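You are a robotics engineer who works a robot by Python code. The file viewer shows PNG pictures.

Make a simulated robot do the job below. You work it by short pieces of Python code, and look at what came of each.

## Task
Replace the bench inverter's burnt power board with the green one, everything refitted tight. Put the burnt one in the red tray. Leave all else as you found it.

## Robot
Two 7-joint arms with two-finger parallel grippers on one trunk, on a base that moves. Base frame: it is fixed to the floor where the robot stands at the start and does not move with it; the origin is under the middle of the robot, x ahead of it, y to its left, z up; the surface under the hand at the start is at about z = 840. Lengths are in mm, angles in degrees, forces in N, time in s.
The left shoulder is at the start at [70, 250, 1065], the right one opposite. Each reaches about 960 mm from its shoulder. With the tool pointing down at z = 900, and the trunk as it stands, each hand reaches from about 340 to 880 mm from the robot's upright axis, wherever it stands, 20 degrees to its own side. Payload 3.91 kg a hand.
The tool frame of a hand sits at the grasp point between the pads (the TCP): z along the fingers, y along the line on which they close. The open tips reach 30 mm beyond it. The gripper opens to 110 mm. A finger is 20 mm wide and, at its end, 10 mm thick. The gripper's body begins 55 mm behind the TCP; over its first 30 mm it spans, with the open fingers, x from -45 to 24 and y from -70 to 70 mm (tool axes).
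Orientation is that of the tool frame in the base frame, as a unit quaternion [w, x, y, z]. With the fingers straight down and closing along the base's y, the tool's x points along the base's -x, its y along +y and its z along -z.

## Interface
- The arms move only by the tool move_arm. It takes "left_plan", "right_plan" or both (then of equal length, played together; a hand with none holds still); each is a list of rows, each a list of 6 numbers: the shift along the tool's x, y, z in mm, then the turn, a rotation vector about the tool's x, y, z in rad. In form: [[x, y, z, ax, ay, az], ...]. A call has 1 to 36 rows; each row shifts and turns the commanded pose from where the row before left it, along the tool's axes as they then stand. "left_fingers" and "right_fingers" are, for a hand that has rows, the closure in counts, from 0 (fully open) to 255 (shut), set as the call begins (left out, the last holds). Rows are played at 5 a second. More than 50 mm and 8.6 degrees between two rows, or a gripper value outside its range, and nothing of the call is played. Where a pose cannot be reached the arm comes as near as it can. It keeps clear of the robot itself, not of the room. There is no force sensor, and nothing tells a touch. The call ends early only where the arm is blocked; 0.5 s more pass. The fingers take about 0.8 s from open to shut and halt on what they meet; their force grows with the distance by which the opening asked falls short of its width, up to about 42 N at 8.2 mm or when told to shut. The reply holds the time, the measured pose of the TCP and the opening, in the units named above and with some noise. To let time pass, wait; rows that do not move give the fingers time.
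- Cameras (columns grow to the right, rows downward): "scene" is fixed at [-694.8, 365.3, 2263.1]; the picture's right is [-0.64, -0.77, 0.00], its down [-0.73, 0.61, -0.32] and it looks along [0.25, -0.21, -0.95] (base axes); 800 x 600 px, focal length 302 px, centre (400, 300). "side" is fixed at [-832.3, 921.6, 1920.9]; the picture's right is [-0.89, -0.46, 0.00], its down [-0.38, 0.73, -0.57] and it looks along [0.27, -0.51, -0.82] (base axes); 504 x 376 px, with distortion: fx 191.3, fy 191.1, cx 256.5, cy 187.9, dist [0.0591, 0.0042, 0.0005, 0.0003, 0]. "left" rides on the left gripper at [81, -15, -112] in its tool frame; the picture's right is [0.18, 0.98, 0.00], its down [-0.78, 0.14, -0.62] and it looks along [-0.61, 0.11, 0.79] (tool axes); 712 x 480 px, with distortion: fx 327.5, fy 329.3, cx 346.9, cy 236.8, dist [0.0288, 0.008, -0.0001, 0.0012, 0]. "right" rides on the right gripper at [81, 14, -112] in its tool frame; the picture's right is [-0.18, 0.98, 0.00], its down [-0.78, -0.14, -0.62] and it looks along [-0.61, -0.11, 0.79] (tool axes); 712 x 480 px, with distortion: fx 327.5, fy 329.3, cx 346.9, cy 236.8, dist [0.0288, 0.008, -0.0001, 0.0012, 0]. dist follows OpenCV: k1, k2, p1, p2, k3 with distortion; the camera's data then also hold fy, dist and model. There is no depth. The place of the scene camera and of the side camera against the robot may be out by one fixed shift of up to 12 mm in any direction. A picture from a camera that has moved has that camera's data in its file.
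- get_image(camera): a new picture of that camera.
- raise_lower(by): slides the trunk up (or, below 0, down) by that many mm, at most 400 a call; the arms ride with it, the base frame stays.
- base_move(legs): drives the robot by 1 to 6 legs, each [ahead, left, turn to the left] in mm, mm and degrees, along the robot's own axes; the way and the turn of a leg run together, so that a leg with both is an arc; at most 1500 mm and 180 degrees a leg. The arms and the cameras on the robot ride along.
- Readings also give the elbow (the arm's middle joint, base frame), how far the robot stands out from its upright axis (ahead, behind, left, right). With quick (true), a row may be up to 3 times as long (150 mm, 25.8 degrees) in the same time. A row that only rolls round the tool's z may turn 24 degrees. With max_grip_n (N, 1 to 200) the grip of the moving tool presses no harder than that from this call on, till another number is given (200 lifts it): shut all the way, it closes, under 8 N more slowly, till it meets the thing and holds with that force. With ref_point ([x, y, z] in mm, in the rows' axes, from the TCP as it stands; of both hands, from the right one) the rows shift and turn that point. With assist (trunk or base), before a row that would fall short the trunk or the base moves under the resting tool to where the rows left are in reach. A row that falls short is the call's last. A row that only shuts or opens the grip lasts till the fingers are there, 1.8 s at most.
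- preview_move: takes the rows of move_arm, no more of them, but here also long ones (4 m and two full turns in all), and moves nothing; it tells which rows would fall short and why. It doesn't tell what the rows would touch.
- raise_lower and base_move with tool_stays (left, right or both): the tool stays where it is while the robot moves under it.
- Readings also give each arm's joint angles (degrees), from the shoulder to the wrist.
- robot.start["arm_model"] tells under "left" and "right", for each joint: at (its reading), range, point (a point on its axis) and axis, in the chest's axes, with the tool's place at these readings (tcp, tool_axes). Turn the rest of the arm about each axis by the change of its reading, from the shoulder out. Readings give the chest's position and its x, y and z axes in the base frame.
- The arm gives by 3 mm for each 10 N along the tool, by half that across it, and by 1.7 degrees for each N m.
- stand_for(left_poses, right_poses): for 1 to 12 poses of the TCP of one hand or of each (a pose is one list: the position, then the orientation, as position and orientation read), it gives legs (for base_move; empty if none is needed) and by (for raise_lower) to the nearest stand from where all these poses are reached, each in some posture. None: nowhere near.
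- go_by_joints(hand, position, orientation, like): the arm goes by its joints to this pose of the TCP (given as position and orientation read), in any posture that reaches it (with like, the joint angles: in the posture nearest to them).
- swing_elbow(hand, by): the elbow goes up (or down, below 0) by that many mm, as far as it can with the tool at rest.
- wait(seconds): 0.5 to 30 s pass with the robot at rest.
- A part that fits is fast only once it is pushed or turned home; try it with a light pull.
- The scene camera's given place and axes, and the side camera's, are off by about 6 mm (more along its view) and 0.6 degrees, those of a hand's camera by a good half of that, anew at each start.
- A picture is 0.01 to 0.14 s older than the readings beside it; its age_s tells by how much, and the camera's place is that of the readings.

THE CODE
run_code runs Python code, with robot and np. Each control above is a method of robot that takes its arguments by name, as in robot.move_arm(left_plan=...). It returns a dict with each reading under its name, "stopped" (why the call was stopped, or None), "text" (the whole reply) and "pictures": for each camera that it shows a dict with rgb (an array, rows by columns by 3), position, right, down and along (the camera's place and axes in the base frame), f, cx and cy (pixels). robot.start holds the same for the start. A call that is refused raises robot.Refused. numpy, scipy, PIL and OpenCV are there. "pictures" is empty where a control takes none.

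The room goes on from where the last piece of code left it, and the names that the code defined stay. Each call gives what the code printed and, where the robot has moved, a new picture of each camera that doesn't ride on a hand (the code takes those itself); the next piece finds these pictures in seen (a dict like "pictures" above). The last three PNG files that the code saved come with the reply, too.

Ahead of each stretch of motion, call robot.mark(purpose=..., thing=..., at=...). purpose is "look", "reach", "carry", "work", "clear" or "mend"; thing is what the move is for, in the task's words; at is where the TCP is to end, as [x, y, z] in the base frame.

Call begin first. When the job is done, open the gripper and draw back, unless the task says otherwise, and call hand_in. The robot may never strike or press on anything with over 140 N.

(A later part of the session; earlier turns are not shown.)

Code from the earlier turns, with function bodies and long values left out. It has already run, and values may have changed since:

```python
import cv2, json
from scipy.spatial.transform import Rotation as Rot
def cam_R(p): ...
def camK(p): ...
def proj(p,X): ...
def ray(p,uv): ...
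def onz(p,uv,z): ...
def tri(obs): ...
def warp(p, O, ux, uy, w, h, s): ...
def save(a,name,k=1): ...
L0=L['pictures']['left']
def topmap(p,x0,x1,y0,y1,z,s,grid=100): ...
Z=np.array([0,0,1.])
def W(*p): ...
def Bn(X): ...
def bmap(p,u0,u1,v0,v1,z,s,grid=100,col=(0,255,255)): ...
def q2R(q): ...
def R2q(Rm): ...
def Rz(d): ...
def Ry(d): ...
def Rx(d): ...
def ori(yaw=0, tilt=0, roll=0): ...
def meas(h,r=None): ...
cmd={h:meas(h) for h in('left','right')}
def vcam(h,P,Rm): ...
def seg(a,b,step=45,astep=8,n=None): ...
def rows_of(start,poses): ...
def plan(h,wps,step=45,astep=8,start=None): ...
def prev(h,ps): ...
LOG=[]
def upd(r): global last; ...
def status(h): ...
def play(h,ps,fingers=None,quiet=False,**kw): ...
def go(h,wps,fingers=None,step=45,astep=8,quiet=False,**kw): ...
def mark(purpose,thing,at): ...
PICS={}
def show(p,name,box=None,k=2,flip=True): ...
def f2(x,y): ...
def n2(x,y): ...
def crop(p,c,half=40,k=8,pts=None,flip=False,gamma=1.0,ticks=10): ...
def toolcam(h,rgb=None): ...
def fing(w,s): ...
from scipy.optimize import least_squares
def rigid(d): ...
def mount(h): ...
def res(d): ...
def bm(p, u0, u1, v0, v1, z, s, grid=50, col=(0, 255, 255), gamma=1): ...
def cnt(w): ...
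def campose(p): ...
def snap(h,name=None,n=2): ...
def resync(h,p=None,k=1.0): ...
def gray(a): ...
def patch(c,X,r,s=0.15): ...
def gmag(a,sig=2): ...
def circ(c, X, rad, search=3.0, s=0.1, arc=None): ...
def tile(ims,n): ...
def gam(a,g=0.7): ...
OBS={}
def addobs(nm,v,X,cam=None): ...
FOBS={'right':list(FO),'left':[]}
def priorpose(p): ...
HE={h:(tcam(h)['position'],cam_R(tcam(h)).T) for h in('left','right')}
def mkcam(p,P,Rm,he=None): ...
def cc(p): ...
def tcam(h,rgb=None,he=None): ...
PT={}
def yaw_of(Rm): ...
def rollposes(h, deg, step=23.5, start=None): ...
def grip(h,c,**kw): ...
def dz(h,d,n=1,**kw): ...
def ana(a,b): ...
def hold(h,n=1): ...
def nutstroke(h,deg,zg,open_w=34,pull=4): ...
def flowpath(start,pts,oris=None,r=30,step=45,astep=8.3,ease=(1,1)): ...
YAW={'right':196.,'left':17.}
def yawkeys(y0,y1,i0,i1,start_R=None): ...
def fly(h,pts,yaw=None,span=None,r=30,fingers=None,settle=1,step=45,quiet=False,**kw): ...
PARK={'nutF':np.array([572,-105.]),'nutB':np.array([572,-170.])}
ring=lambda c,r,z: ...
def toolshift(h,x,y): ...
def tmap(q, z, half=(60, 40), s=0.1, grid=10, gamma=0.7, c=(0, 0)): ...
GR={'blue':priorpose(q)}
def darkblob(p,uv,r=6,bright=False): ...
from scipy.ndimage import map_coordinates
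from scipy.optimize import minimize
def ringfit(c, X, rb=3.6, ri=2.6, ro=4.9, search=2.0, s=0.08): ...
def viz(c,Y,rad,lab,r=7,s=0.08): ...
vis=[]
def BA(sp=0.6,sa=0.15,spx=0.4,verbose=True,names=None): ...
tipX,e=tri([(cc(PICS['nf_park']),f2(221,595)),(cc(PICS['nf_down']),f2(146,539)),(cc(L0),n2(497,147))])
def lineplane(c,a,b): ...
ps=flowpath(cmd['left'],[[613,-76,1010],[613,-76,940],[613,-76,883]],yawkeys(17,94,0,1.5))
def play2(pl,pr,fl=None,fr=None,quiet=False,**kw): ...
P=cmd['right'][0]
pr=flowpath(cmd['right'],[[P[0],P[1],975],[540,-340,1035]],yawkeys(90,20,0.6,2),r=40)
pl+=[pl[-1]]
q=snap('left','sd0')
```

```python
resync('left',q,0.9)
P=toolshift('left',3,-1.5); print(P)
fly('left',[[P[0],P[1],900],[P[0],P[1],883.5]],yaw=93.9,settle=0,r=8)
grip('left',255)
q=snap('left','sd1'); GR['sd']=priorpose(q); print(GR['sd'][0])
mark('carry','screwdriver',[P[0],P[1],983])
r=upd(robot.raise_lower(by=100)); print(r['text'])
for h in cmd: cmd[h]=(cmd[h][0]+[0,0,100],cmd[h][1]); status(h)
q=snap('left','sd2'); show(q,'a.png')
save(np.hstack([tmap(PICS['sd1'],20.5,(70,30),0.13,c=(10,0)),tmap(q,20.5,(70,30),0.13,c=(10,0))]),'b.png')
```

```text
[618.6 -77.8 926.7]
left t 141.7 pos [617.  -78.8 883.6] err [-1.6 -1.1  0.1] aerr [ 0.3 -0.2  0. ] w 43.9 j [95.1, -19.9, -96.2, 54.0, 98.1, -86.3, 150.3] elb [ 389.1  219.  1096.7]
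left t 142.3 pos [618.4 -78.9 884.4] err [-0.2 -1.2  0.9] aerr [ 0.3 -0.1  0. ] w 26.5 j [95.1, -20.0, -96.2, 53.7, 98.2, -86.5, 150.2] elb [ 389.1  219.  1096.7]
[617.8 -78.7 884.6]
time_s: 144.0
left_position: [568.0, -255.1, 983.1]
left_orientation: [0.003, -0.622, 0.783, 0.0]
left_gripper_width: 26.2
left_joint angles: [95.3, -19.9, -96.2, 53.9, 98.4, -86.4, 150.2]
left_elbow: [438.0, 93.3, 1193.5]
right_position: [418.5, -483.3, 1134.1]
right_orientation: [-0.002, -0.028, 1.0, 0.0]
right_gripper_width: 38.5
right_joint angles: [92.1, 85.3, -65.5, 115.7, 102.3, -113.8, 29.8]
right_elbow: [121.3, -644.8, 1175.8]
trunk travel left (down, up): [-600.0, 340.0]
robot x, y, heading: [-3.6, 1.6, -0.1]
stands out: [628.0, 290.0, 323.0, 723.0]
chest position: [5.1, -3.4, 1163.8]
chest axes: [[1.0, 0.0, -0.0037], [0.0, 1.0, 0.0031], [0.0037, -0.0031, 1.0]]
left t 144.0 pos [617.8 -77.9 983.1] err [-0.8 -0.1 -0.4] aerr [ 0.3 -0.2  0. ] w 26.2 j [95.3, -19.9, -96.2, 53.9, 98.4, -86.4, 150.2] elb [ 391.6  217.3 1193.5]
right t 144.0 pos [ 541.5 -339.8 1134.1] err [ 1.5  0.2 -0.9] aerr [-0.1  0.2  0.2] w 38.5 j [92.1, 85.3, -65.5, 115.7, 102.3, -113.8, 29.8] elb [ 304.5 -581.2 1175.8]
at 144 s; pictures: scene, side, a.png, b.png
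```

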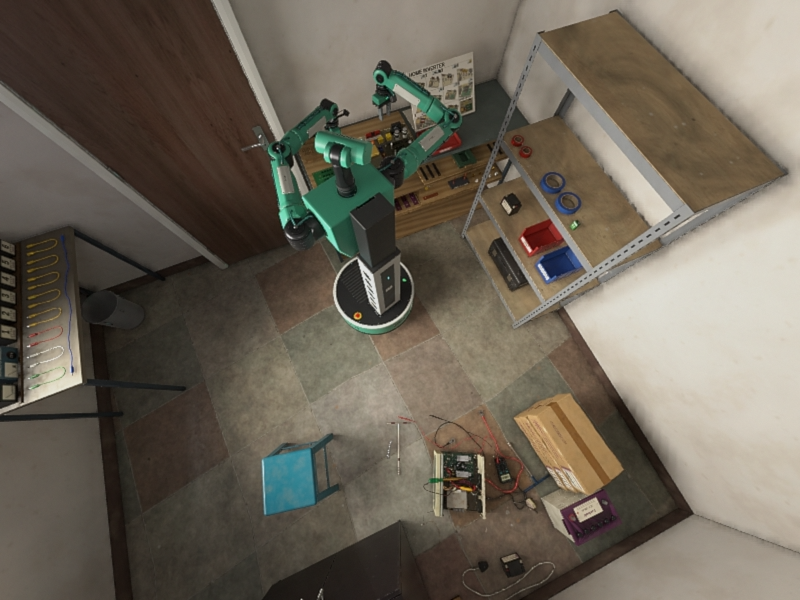

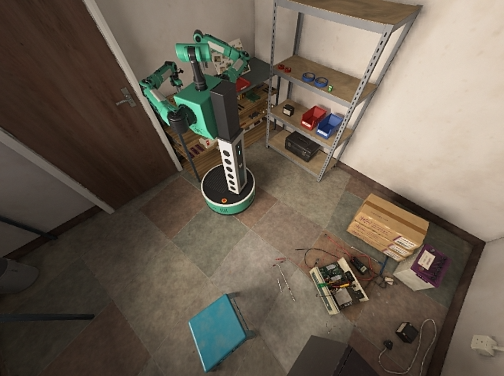

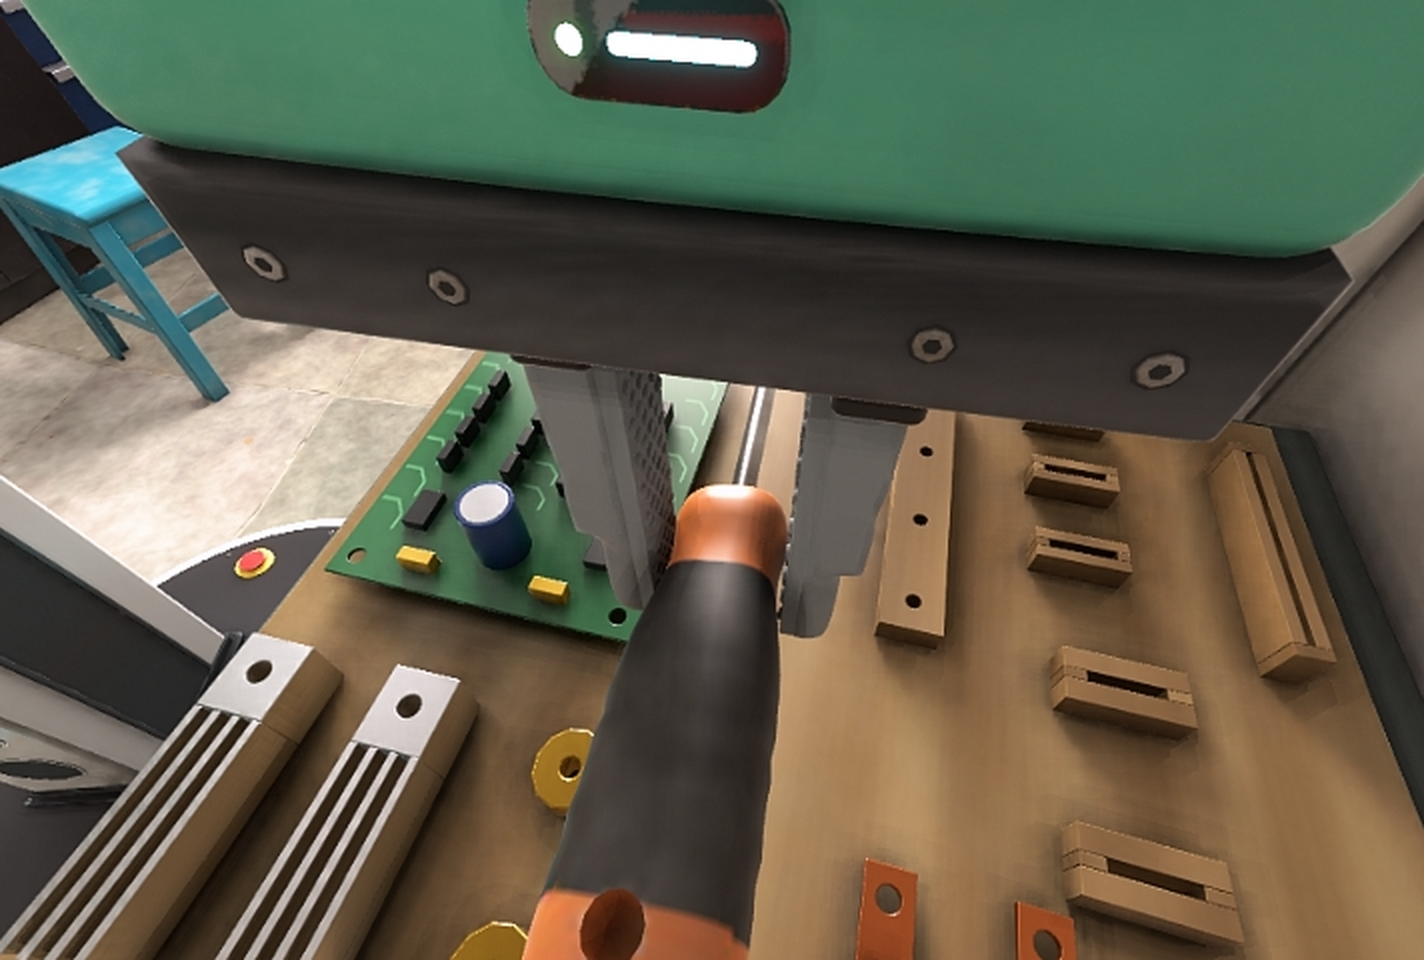

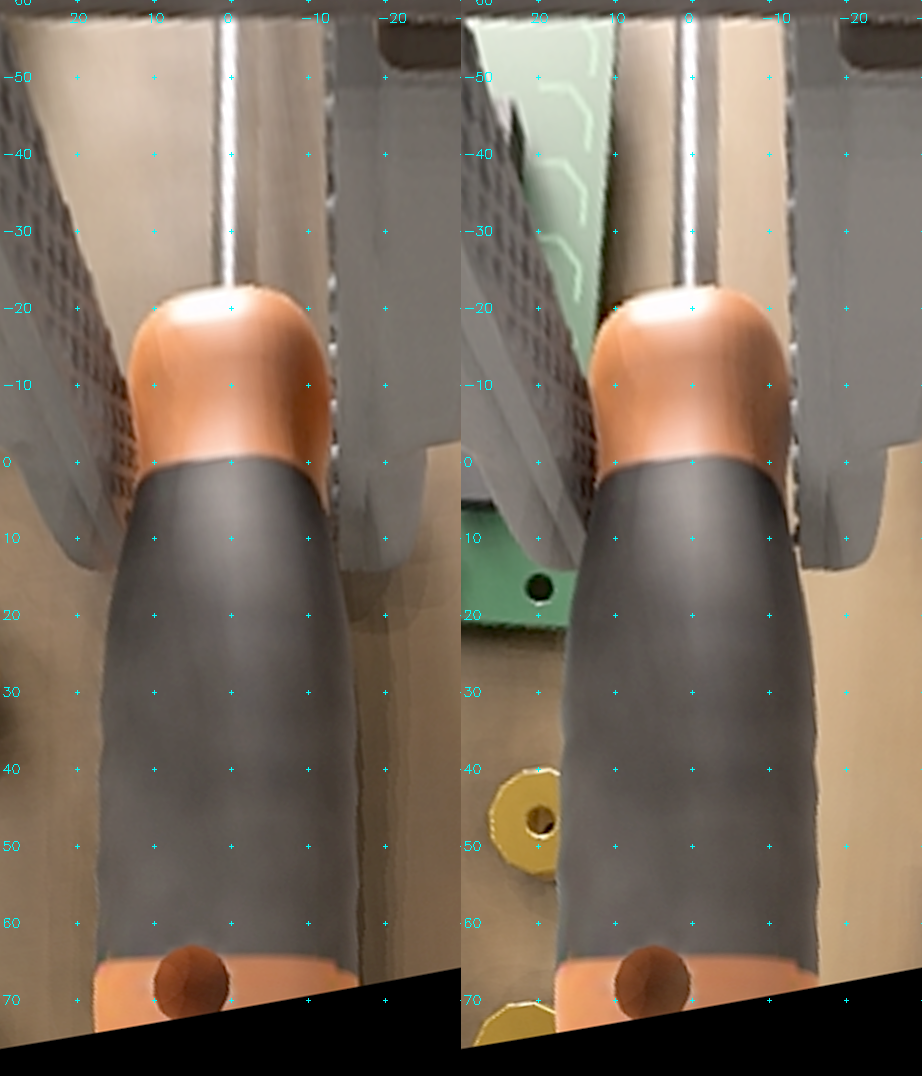

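```python
def unit(v): v=np.array(v,float); return v/np.linalg.norm(v)
SDL=dict(p=np.array([0,0,21.5]),a=unit([0.998,0.004,-0.058]))   # screwdriver axis in the left tool frame (a: toward the butt)
def left_upright(X,az):
    a=SDL['a']; f=unit(np.array([0,0,1.])-a*a[2]); Mt=np.c_[a,f,np.cross(a,f)]
    F=np.array([np.cos(np.radians(az)),np.sin(np.radians(az)),0]); Mw=np.c_[Z,F,np.cross(Z,F)]
    Rm=Mw@Mt.T; return np.array(X,float)-Rm@SDL['p'],Rm
HO=np.array([595,-140,1010.])
resync('left',q,0.7)
PL,RL=left_upright(HO,-70); print(PL,RL)
pl=flowpath(cmd['left'],[PL],[(1,RL)])
prev('left',pl)
pr=hold('right',len(pl)-5)+flowpath(cmd['right'],[[HO[0],HO[1],1142]],[(1,ori(20))]); pr+=[pr[-1]]
print(len(pl),len(pr)); prev('right',pr)
```

```text
[ 587.7 -119.8 1011.2] [[ 0.  -0.9  0.3]
 [-0.1 -0.3 -0.9]
 [ 1.   0.  -0.1]]
every row is in reach
11 15
right hand would fall short: row 13, 14 (row 13: the arm would meet the other arm; short by 17.0 mm and 0.0 degrees; the last pose is in reach with the trunk moved by -100.0 mm; with assist the robot looks for a place from which the rows are in reach)
at 144 s; pictures: scene, side
```

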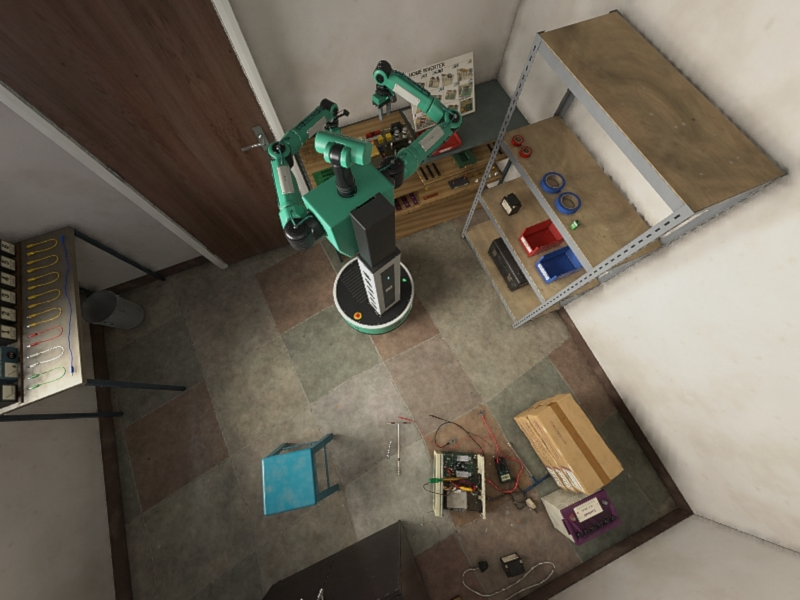

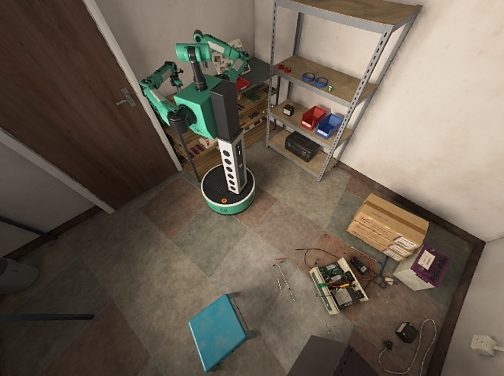

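```python
def prev2(pl,pr):
    pl=list(pl);pr=list(pr); n=max(len(pl),len(pr)); pl+=[pl[-1]]*(n-len(pl)); pr+=[pr[-1]]*(n-len(pr))
    r=robot.preview_move(left_plan=rows_of(cmd['left'],pl),right_plan=rows_of(cmd['right'],pr)); print(r['text']); return r['text']
t=prev2(pl,pr+flowpath(pr[-1],[[HO[0],HO[1],1064]]))
if t.startswith('every'):
    mark('carry','screwdriver',PL)
    play2(pl,pr,fr=cnt(48))
    q=snap('right','ho0'); ql=snap('left','ho0L'); show(q,'a.png'); show(ql,'b.png')
```

```text
every row is in reach
left t 147.3 pos [ 587.4 -118.9 1010.8] err [-0.2  0.9 -0.4] aerr [ 0.1 -0.3 -0. ] w 26.2 j [59.5, 4.0, -74.7, 88.8, 92.9, -16.5, 146.2] elb [323.9 370.9 970. ]
right t 147.3 pos [ 595.1 -139.7 1138.7] err [ 0.1  0.3 -3.3] aerr [-0.   0.4  0.2] w 47.5 j [102.9, 57.2, -80.8, 107.8, 103.3, -106.8, 49.9] elb [ 450.5 -463.4 1221.5]
at 147 s; pictures: scene, side, a.png, b.png
```

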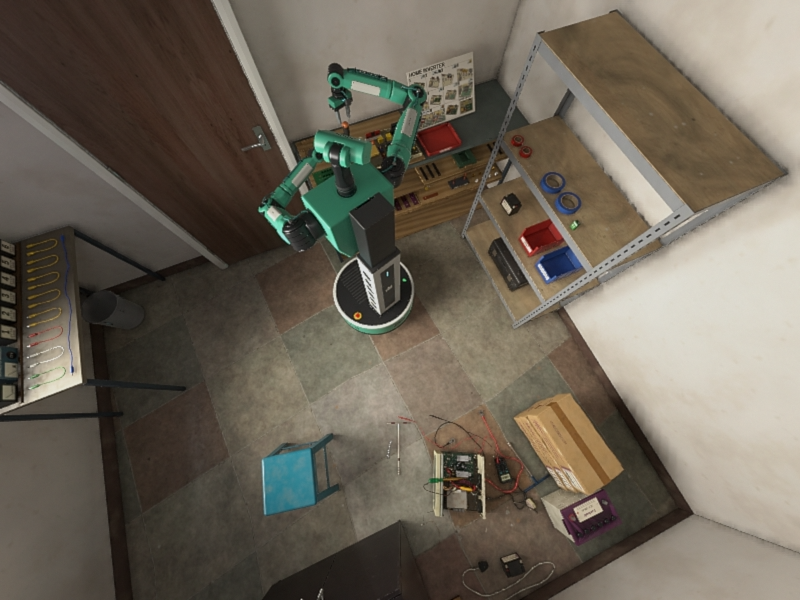

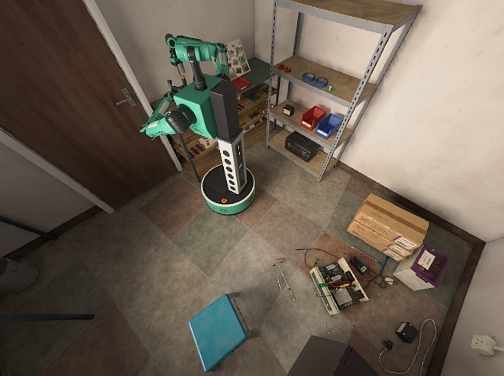

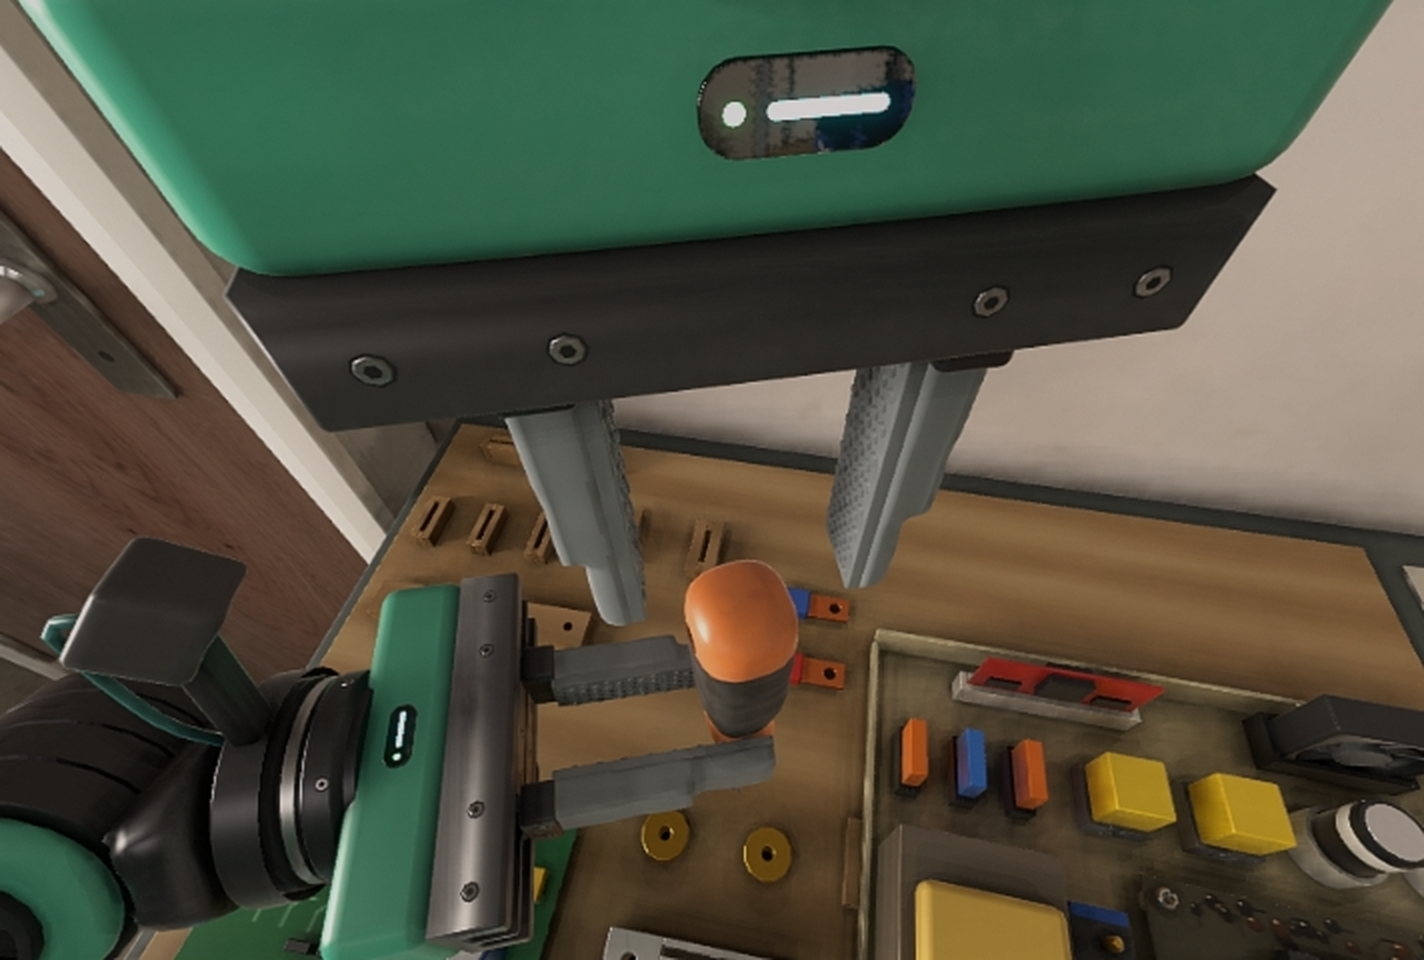

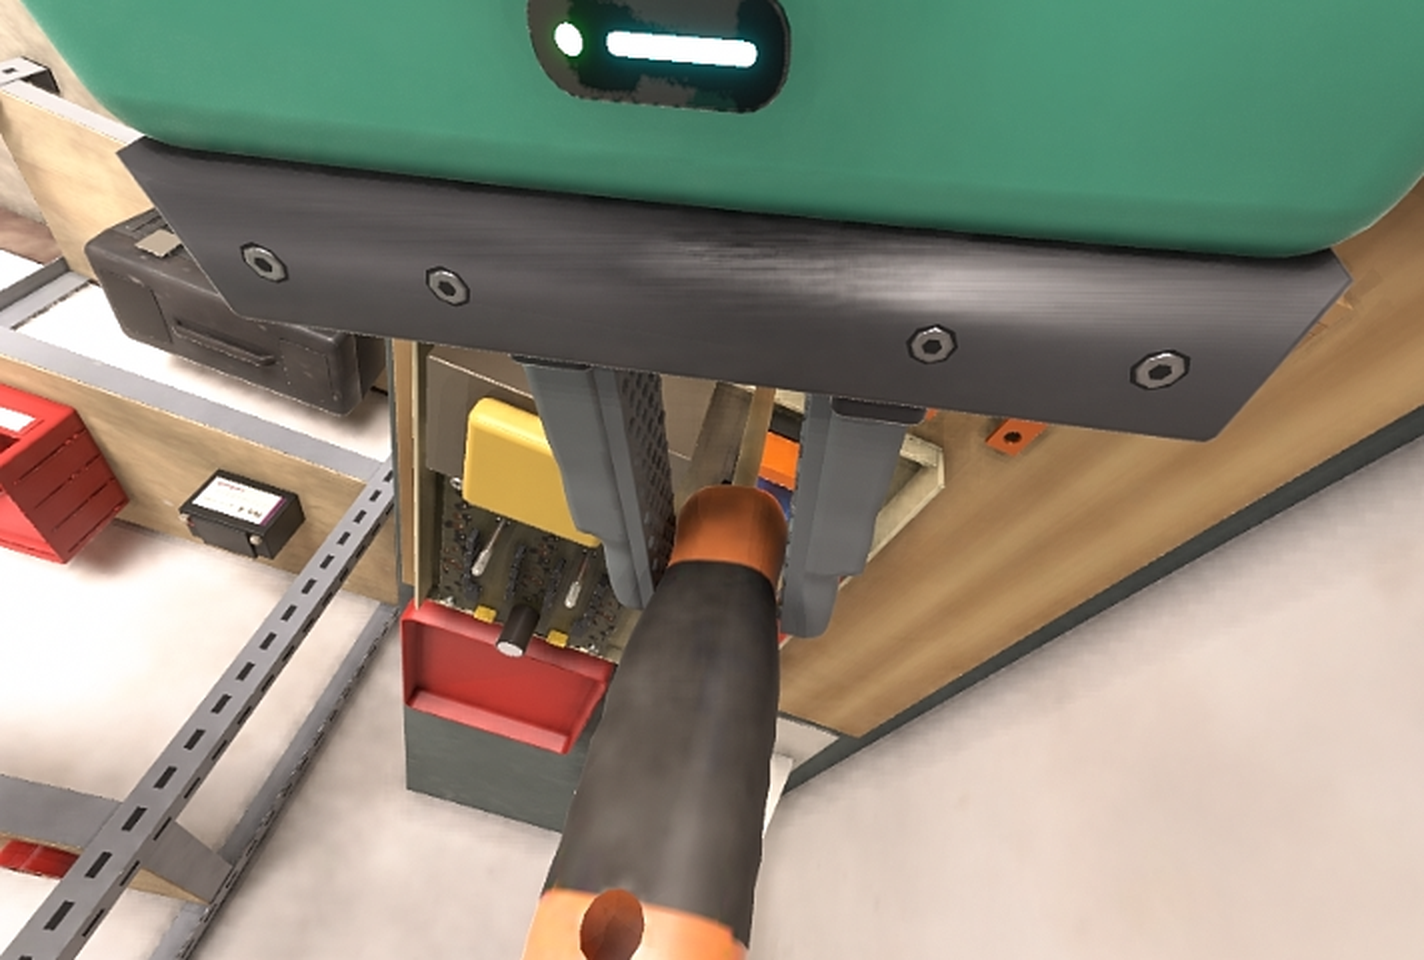

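```python
Pq,Rq=priorpose(q); Pl,Rl=priorpose(ql)
ax_p=Rq.T@(Pl+Rl@SDL['p']-Pq); ax_a=Rq.T@Rl@SDL['a']; print('axis in right tool frame',ax_p,ax_a*100, ax_p+84*ax_a)
save(np.hstack([tmap(q,z,(35,30),0.1,c=(3,0),grid=5) for z in(52,62)]),'a.png')
tc=tcam('right'); pts=[ax_p+ax_a*s+[r_*np.cos(t),r_*np.sin(t),0] for s,r_ in((65,16),(0,13)) for t in np.radians(np.arange(0,360,30))]
save(crop(q,(342,150),(50,60),8,proj(tc,pts),gamma=0.7)[::-1,::-1].copy(),'b.png')
```

```text
axis in right tool frame [ -0.3  -0.1 129. ] [   1.1    0.1 -100. ] [ 0.6  0.  45. ]
at 147 s; pictures: a.png, b.png
```

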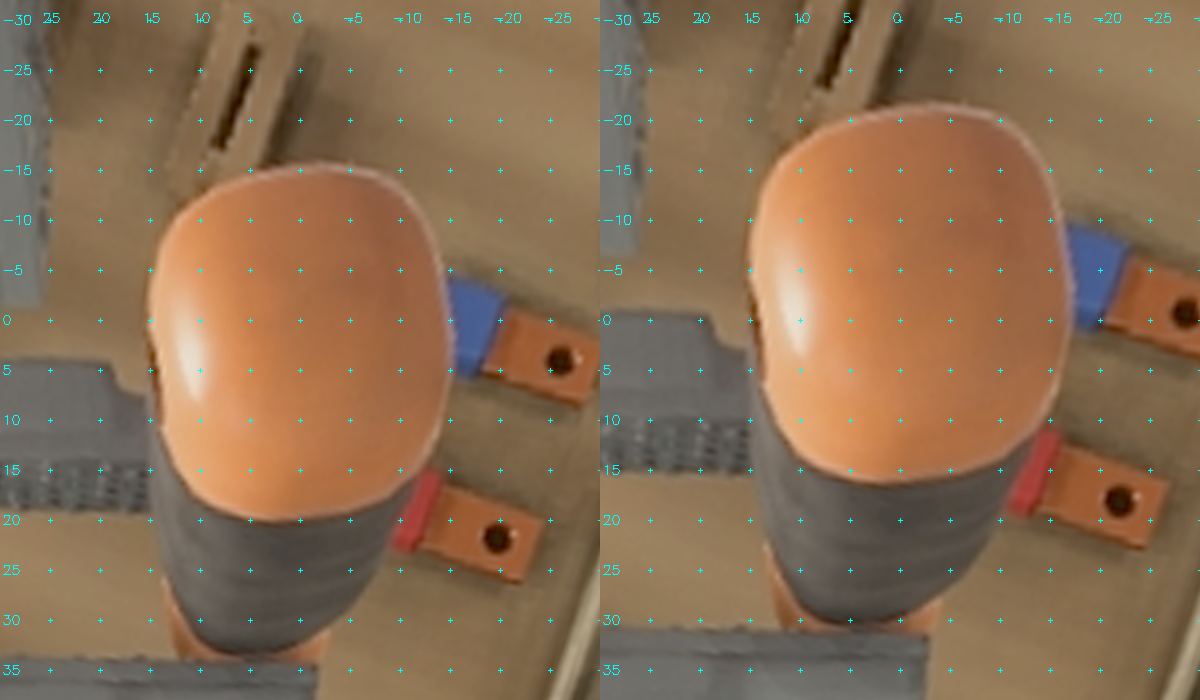

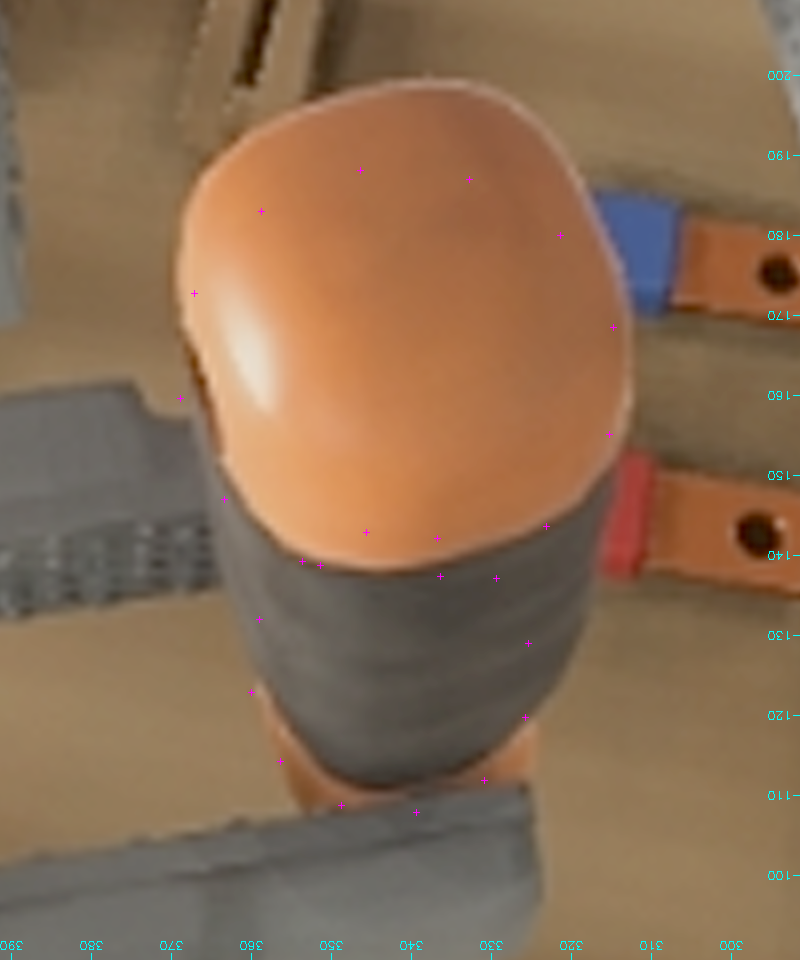

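```python
def align_z(d):
    d=unit(d); ax=np.cross([0,0,1.],d); s=np.linalg.norm(ax)
    return Rot.from_rotvec(ax/max(s,1e-12)*np.arctan2(s,d[2])).as_matrix()
cmd['right']=(Pq,Rq)
Rg=Rq@align_z(-ax_a)@Rz(-13); Pg=Pq+Rq@(ax_p+53*ax_a)
P1=Pq+Rq@(ax_p+118*ax_a)
mark('reach','screwdriver',Pg)
ps=flowpath(cmd['right'],[P1,Pg],[(1.3,Rg)],r=5,step=25); play('right',ps); YAW['right']=33
q=snap('right','ho1'); ql=snap('left','ho1L'); show(q,'a.png'); show(ql,'b.png')
```

```text
right t 148.7 pos [ 593.2 -139.9 1063.9] err [-1.5 -0.1  1.2] aerr [-0.3 -0.1  0.3] w 47.5 j [95.7, 59.6, -83.2, 112.3, 96.5, -99.7, 36.9] elb [ 446.5 -475.1 1193.3]
at 149 s; pictures: scene, side, a.png, b.png
```

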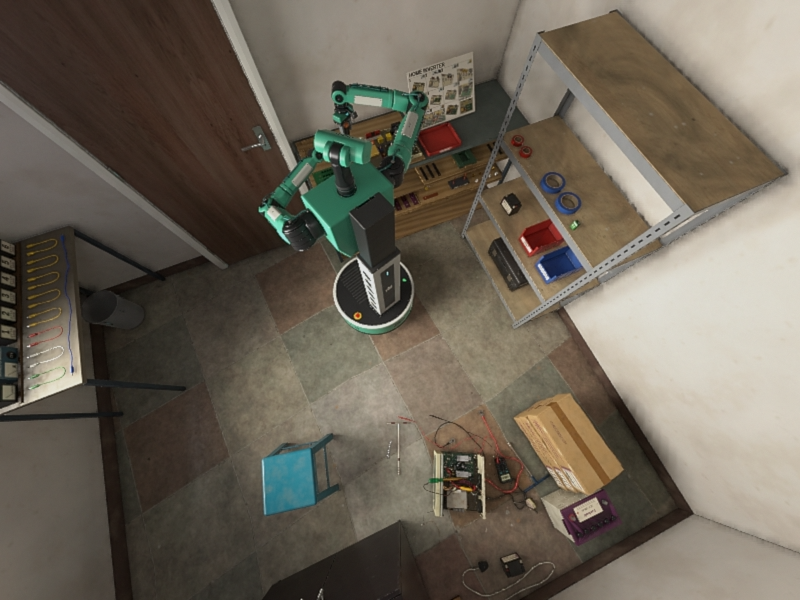

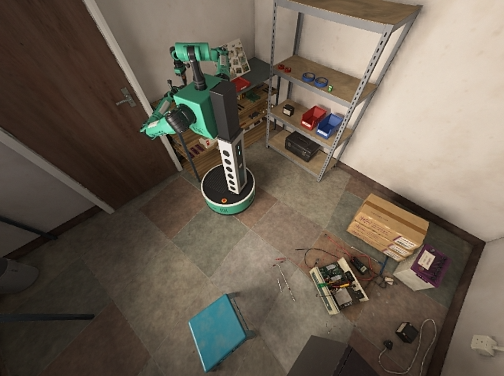

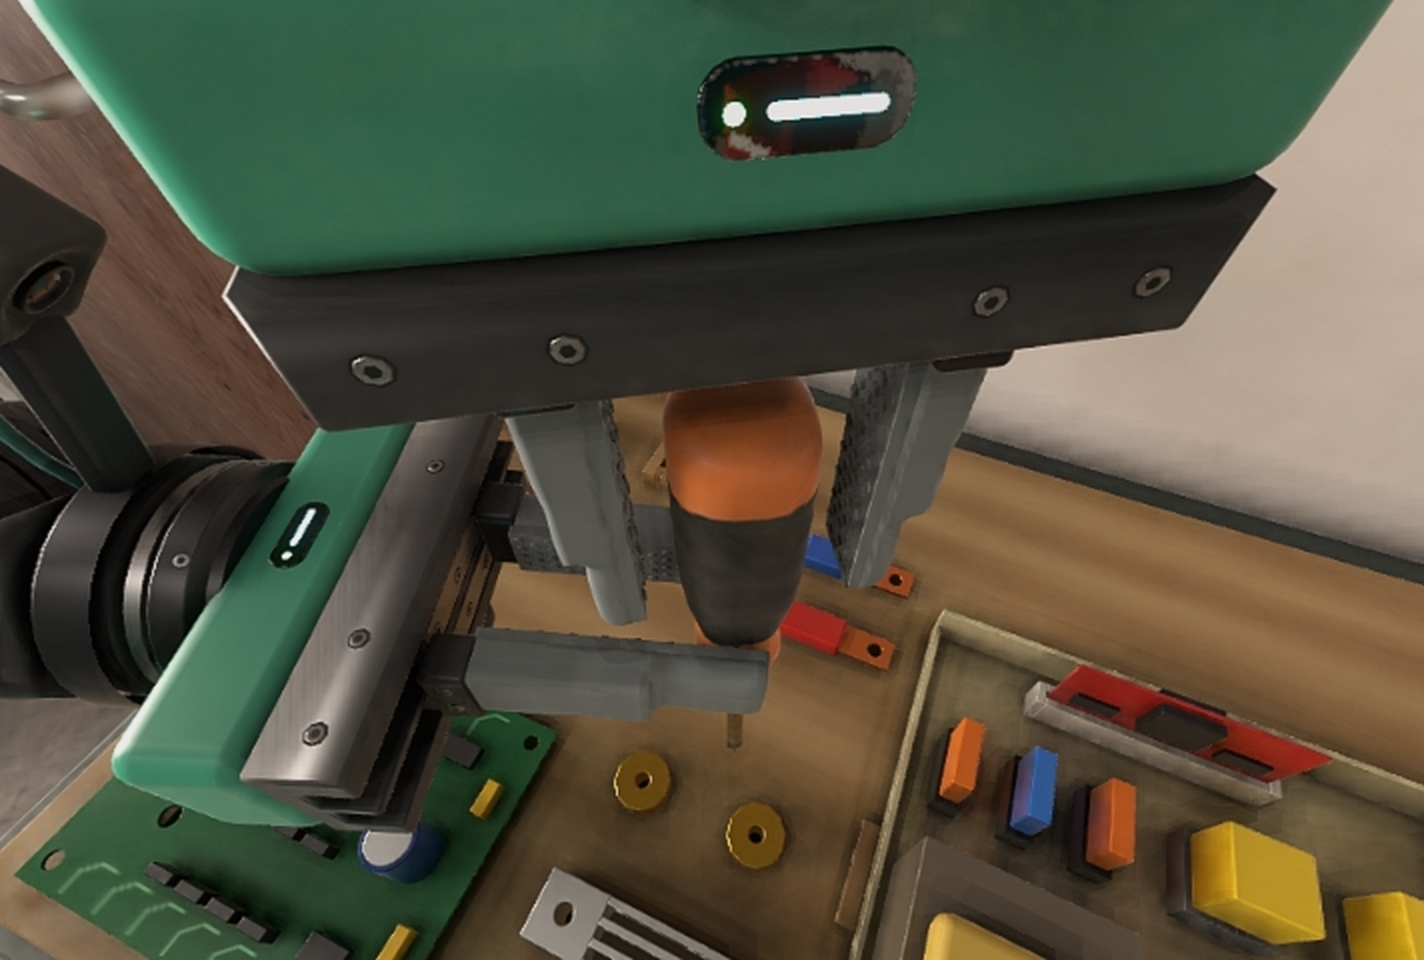

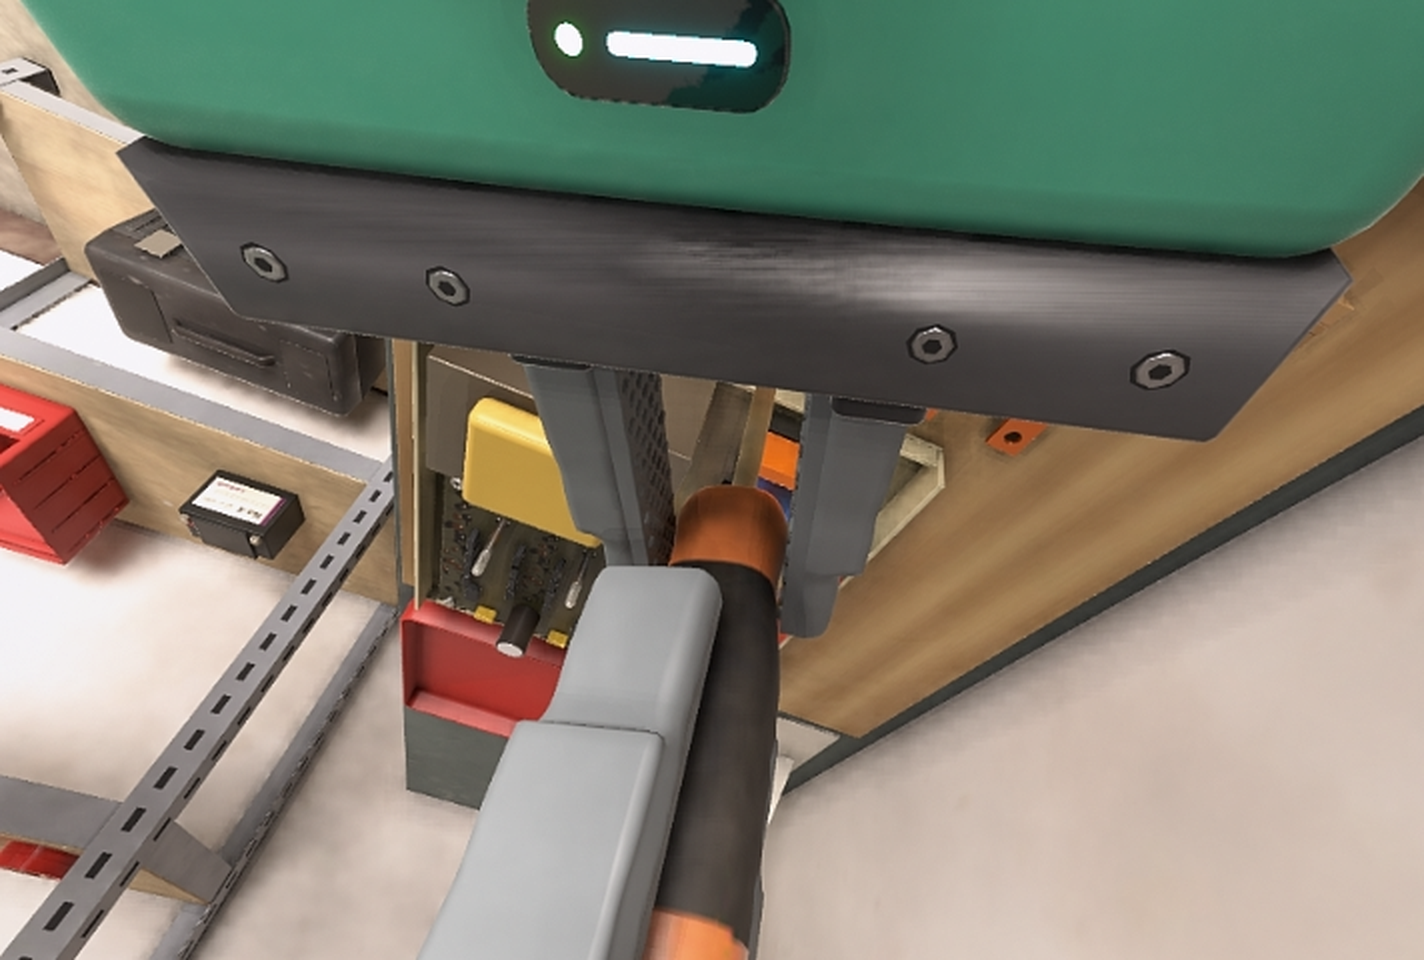

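```python
Pq,Rq=priorpose(q); Pl,Rl=priorpose(ql)
ax_p=Rq.T@(Pl+Rl@SDL['p']-Pq); ax_a=Rq.T@Rl@SDL['a']; print('axis in right tool frame',ax_p,ax_a*100,'butt',ax_p+84*ax_a,'tip',ax_p-120*ax_a)
save(np.hstack([tmap(q,174,(14,12),0.05,grid=2),tmap(q,-12,(28,24),0.1,grid=5)]),'a.png')
tc=tcam('right'); print(proj(tc,[[0,0,174],[0,0,170],[1,0,174]]))
save(crop(q,(344,112),(20,20),20,proj(tc,[[0,0,z] for z in(174,170,159,140)]),gamma=0.6,ticks=5),'b.png')
```

```text
axis in right tool frame [-1.2 -0.4 54.2] [   0.2   -0.7 -100. ] butt [ -1.   -1.  -29.8] tip [ -1.4   0.4 174.1]
[[343.1 106.8]
 [343.1 108.3]
 [342.9 105.6]]
at 149 s; pictures: a.png, b.png
```

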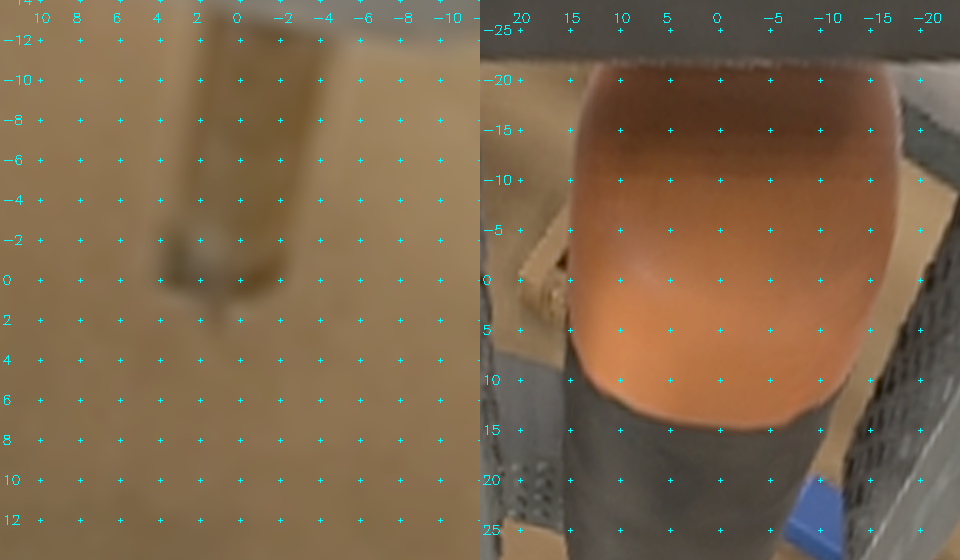

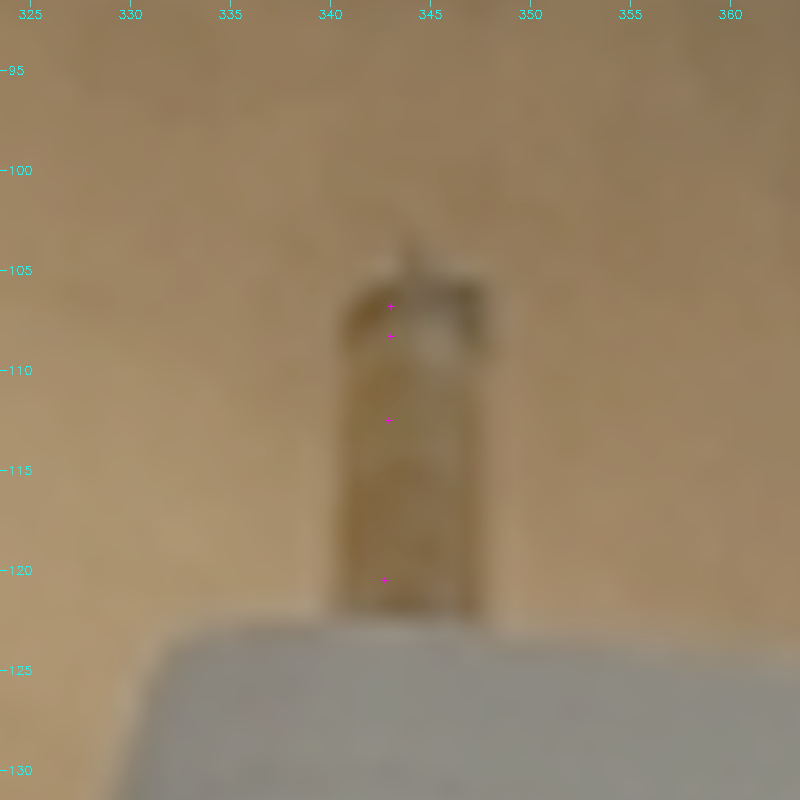

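```python
grip('right',255)
q=snap('right','ho2')
HOREC=dict(left=cmd['left'],right=cmd['right'],Lm=priorpose(snap('left')),Rm=priorpose(q))
mark('clear','screwdriver',cmd['left'][0])
grip('left',cnt(50),quiet=True)
PL,RL=cmd['left']
LWAIT=(PL-RL[:,2]*150+np.array([0,0,60.]),RL)
pl=flowpath(cmd['left'],[PL-RL[:,2]*55,LWAIT[0]],None,r=25)
SC={'BL':np.array([590.8,-354.1]),'BR':np.array([591.1,-506.0]),'FR':np.array([479.1,-506.0]),'FL':np.array([478.9,-354.1])}
TIPZ=174.5
P=cmd['right'][0]
pr=hold('right',3)+flowpath(cmd['right'],[[P[0],P[1]-15,1125],[*SC['BL'],1125],[*SC['BL'],871+TIPZ+10]],[(1,ori(20)),(1.9,ori(-50)),(2.8,ori(-112))],r=25); pr+=[pr[-1]]
t=prev2(pl,pr); print(len(pr))
```

```text
right t 149.7 pos [ 593.3 -139.9 1064. ] err [-1.4 -0.1  1.3] aerr [-0.2 -0.1  0.1] w 29.2 j [95.7, 59.7, -83.2, 112.2, 96.6, -99.7, 36.8] elb [ 446.5 -475.1 1193.3]
every row is in reach
24
at 150 s; pictures: scene, side
```

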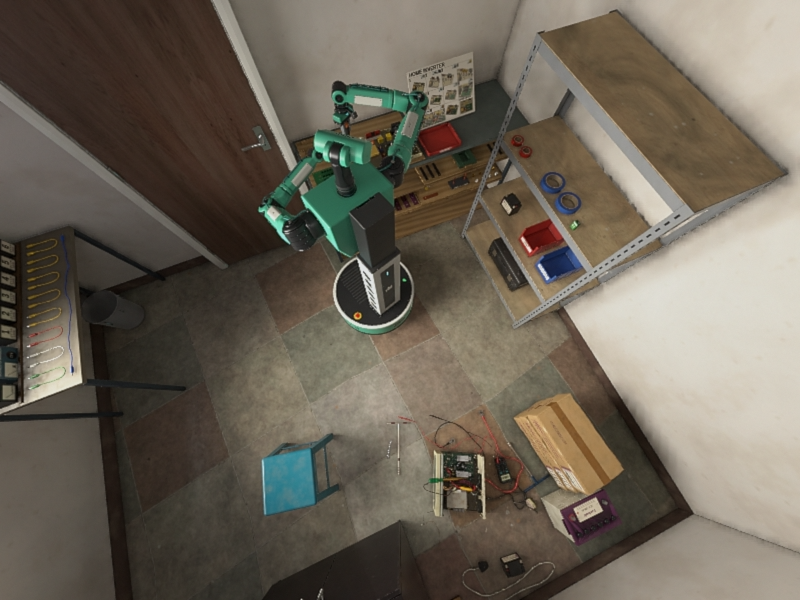

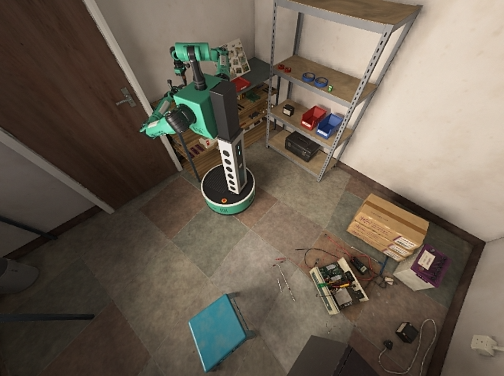

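```python
LWAIT=(PL-RL[:,2]*230+np.array([0,0,20.]),RL)
pl=flowpath(cmd['left'],[PL-RL[:,2]*60,LWAIT[0]],None,r=25)
resync('right',q,0.7)
P=cmd['right'][0]
pr=hold('right',3)+flowpath(cmd['right'],[[P[0],P[1]-15,1122],[*SC['BL'],1122],[*SC['BL'],871+TIPZ+10]],[(1,ori(20)),(1.9,ori(-50)),(2.8,ori(-112))],r=25); pr+=[pr[-1]]
t=prev2(pl,pr)
if t.startswith('every'):
    mark('reach','back-left board screw',[*SC['BL'],871+TIPZ])
    play2(pl,pr); YAW['right']=-112
    q=snap('right','s0',4); show(q,'a.png'); print(campose(q)[0])
    save(crop(q,(344,108),(24,24),18,[*proj(tcam('right'),[[0,0,174.5]]),*proj(cc(q),[*SC['BL'],871])],gamma=0.6,ticks=5),'b.png')
```

```text
every row is in reach
left t 155.2 pos [ 507.8   95.  1045.5] err [-1.3 -0.9  0.9] aerr [ 0.2 -0.2  0.2] w 50.4 j [51.8, 33.5, -60.7, 113.0, 109.1, -27.7, 135.7] elb [194.6 537.  964.8]
right t 155.2 pos [ 591.  -353.8 1055.3] err [ 0.2  0.3 -0.2] aerr [ 0.1 -0.1 -0.2] w 29.2 j [94.0, 85.5, -81.9, 110.2, 94.5, -101.1, 154.4] elb [ 304.8 -584.  1172.1]
[ 591.4 -354.8 1055.2]
at 155 s; pictures: scene, side, a.png, b.png
```

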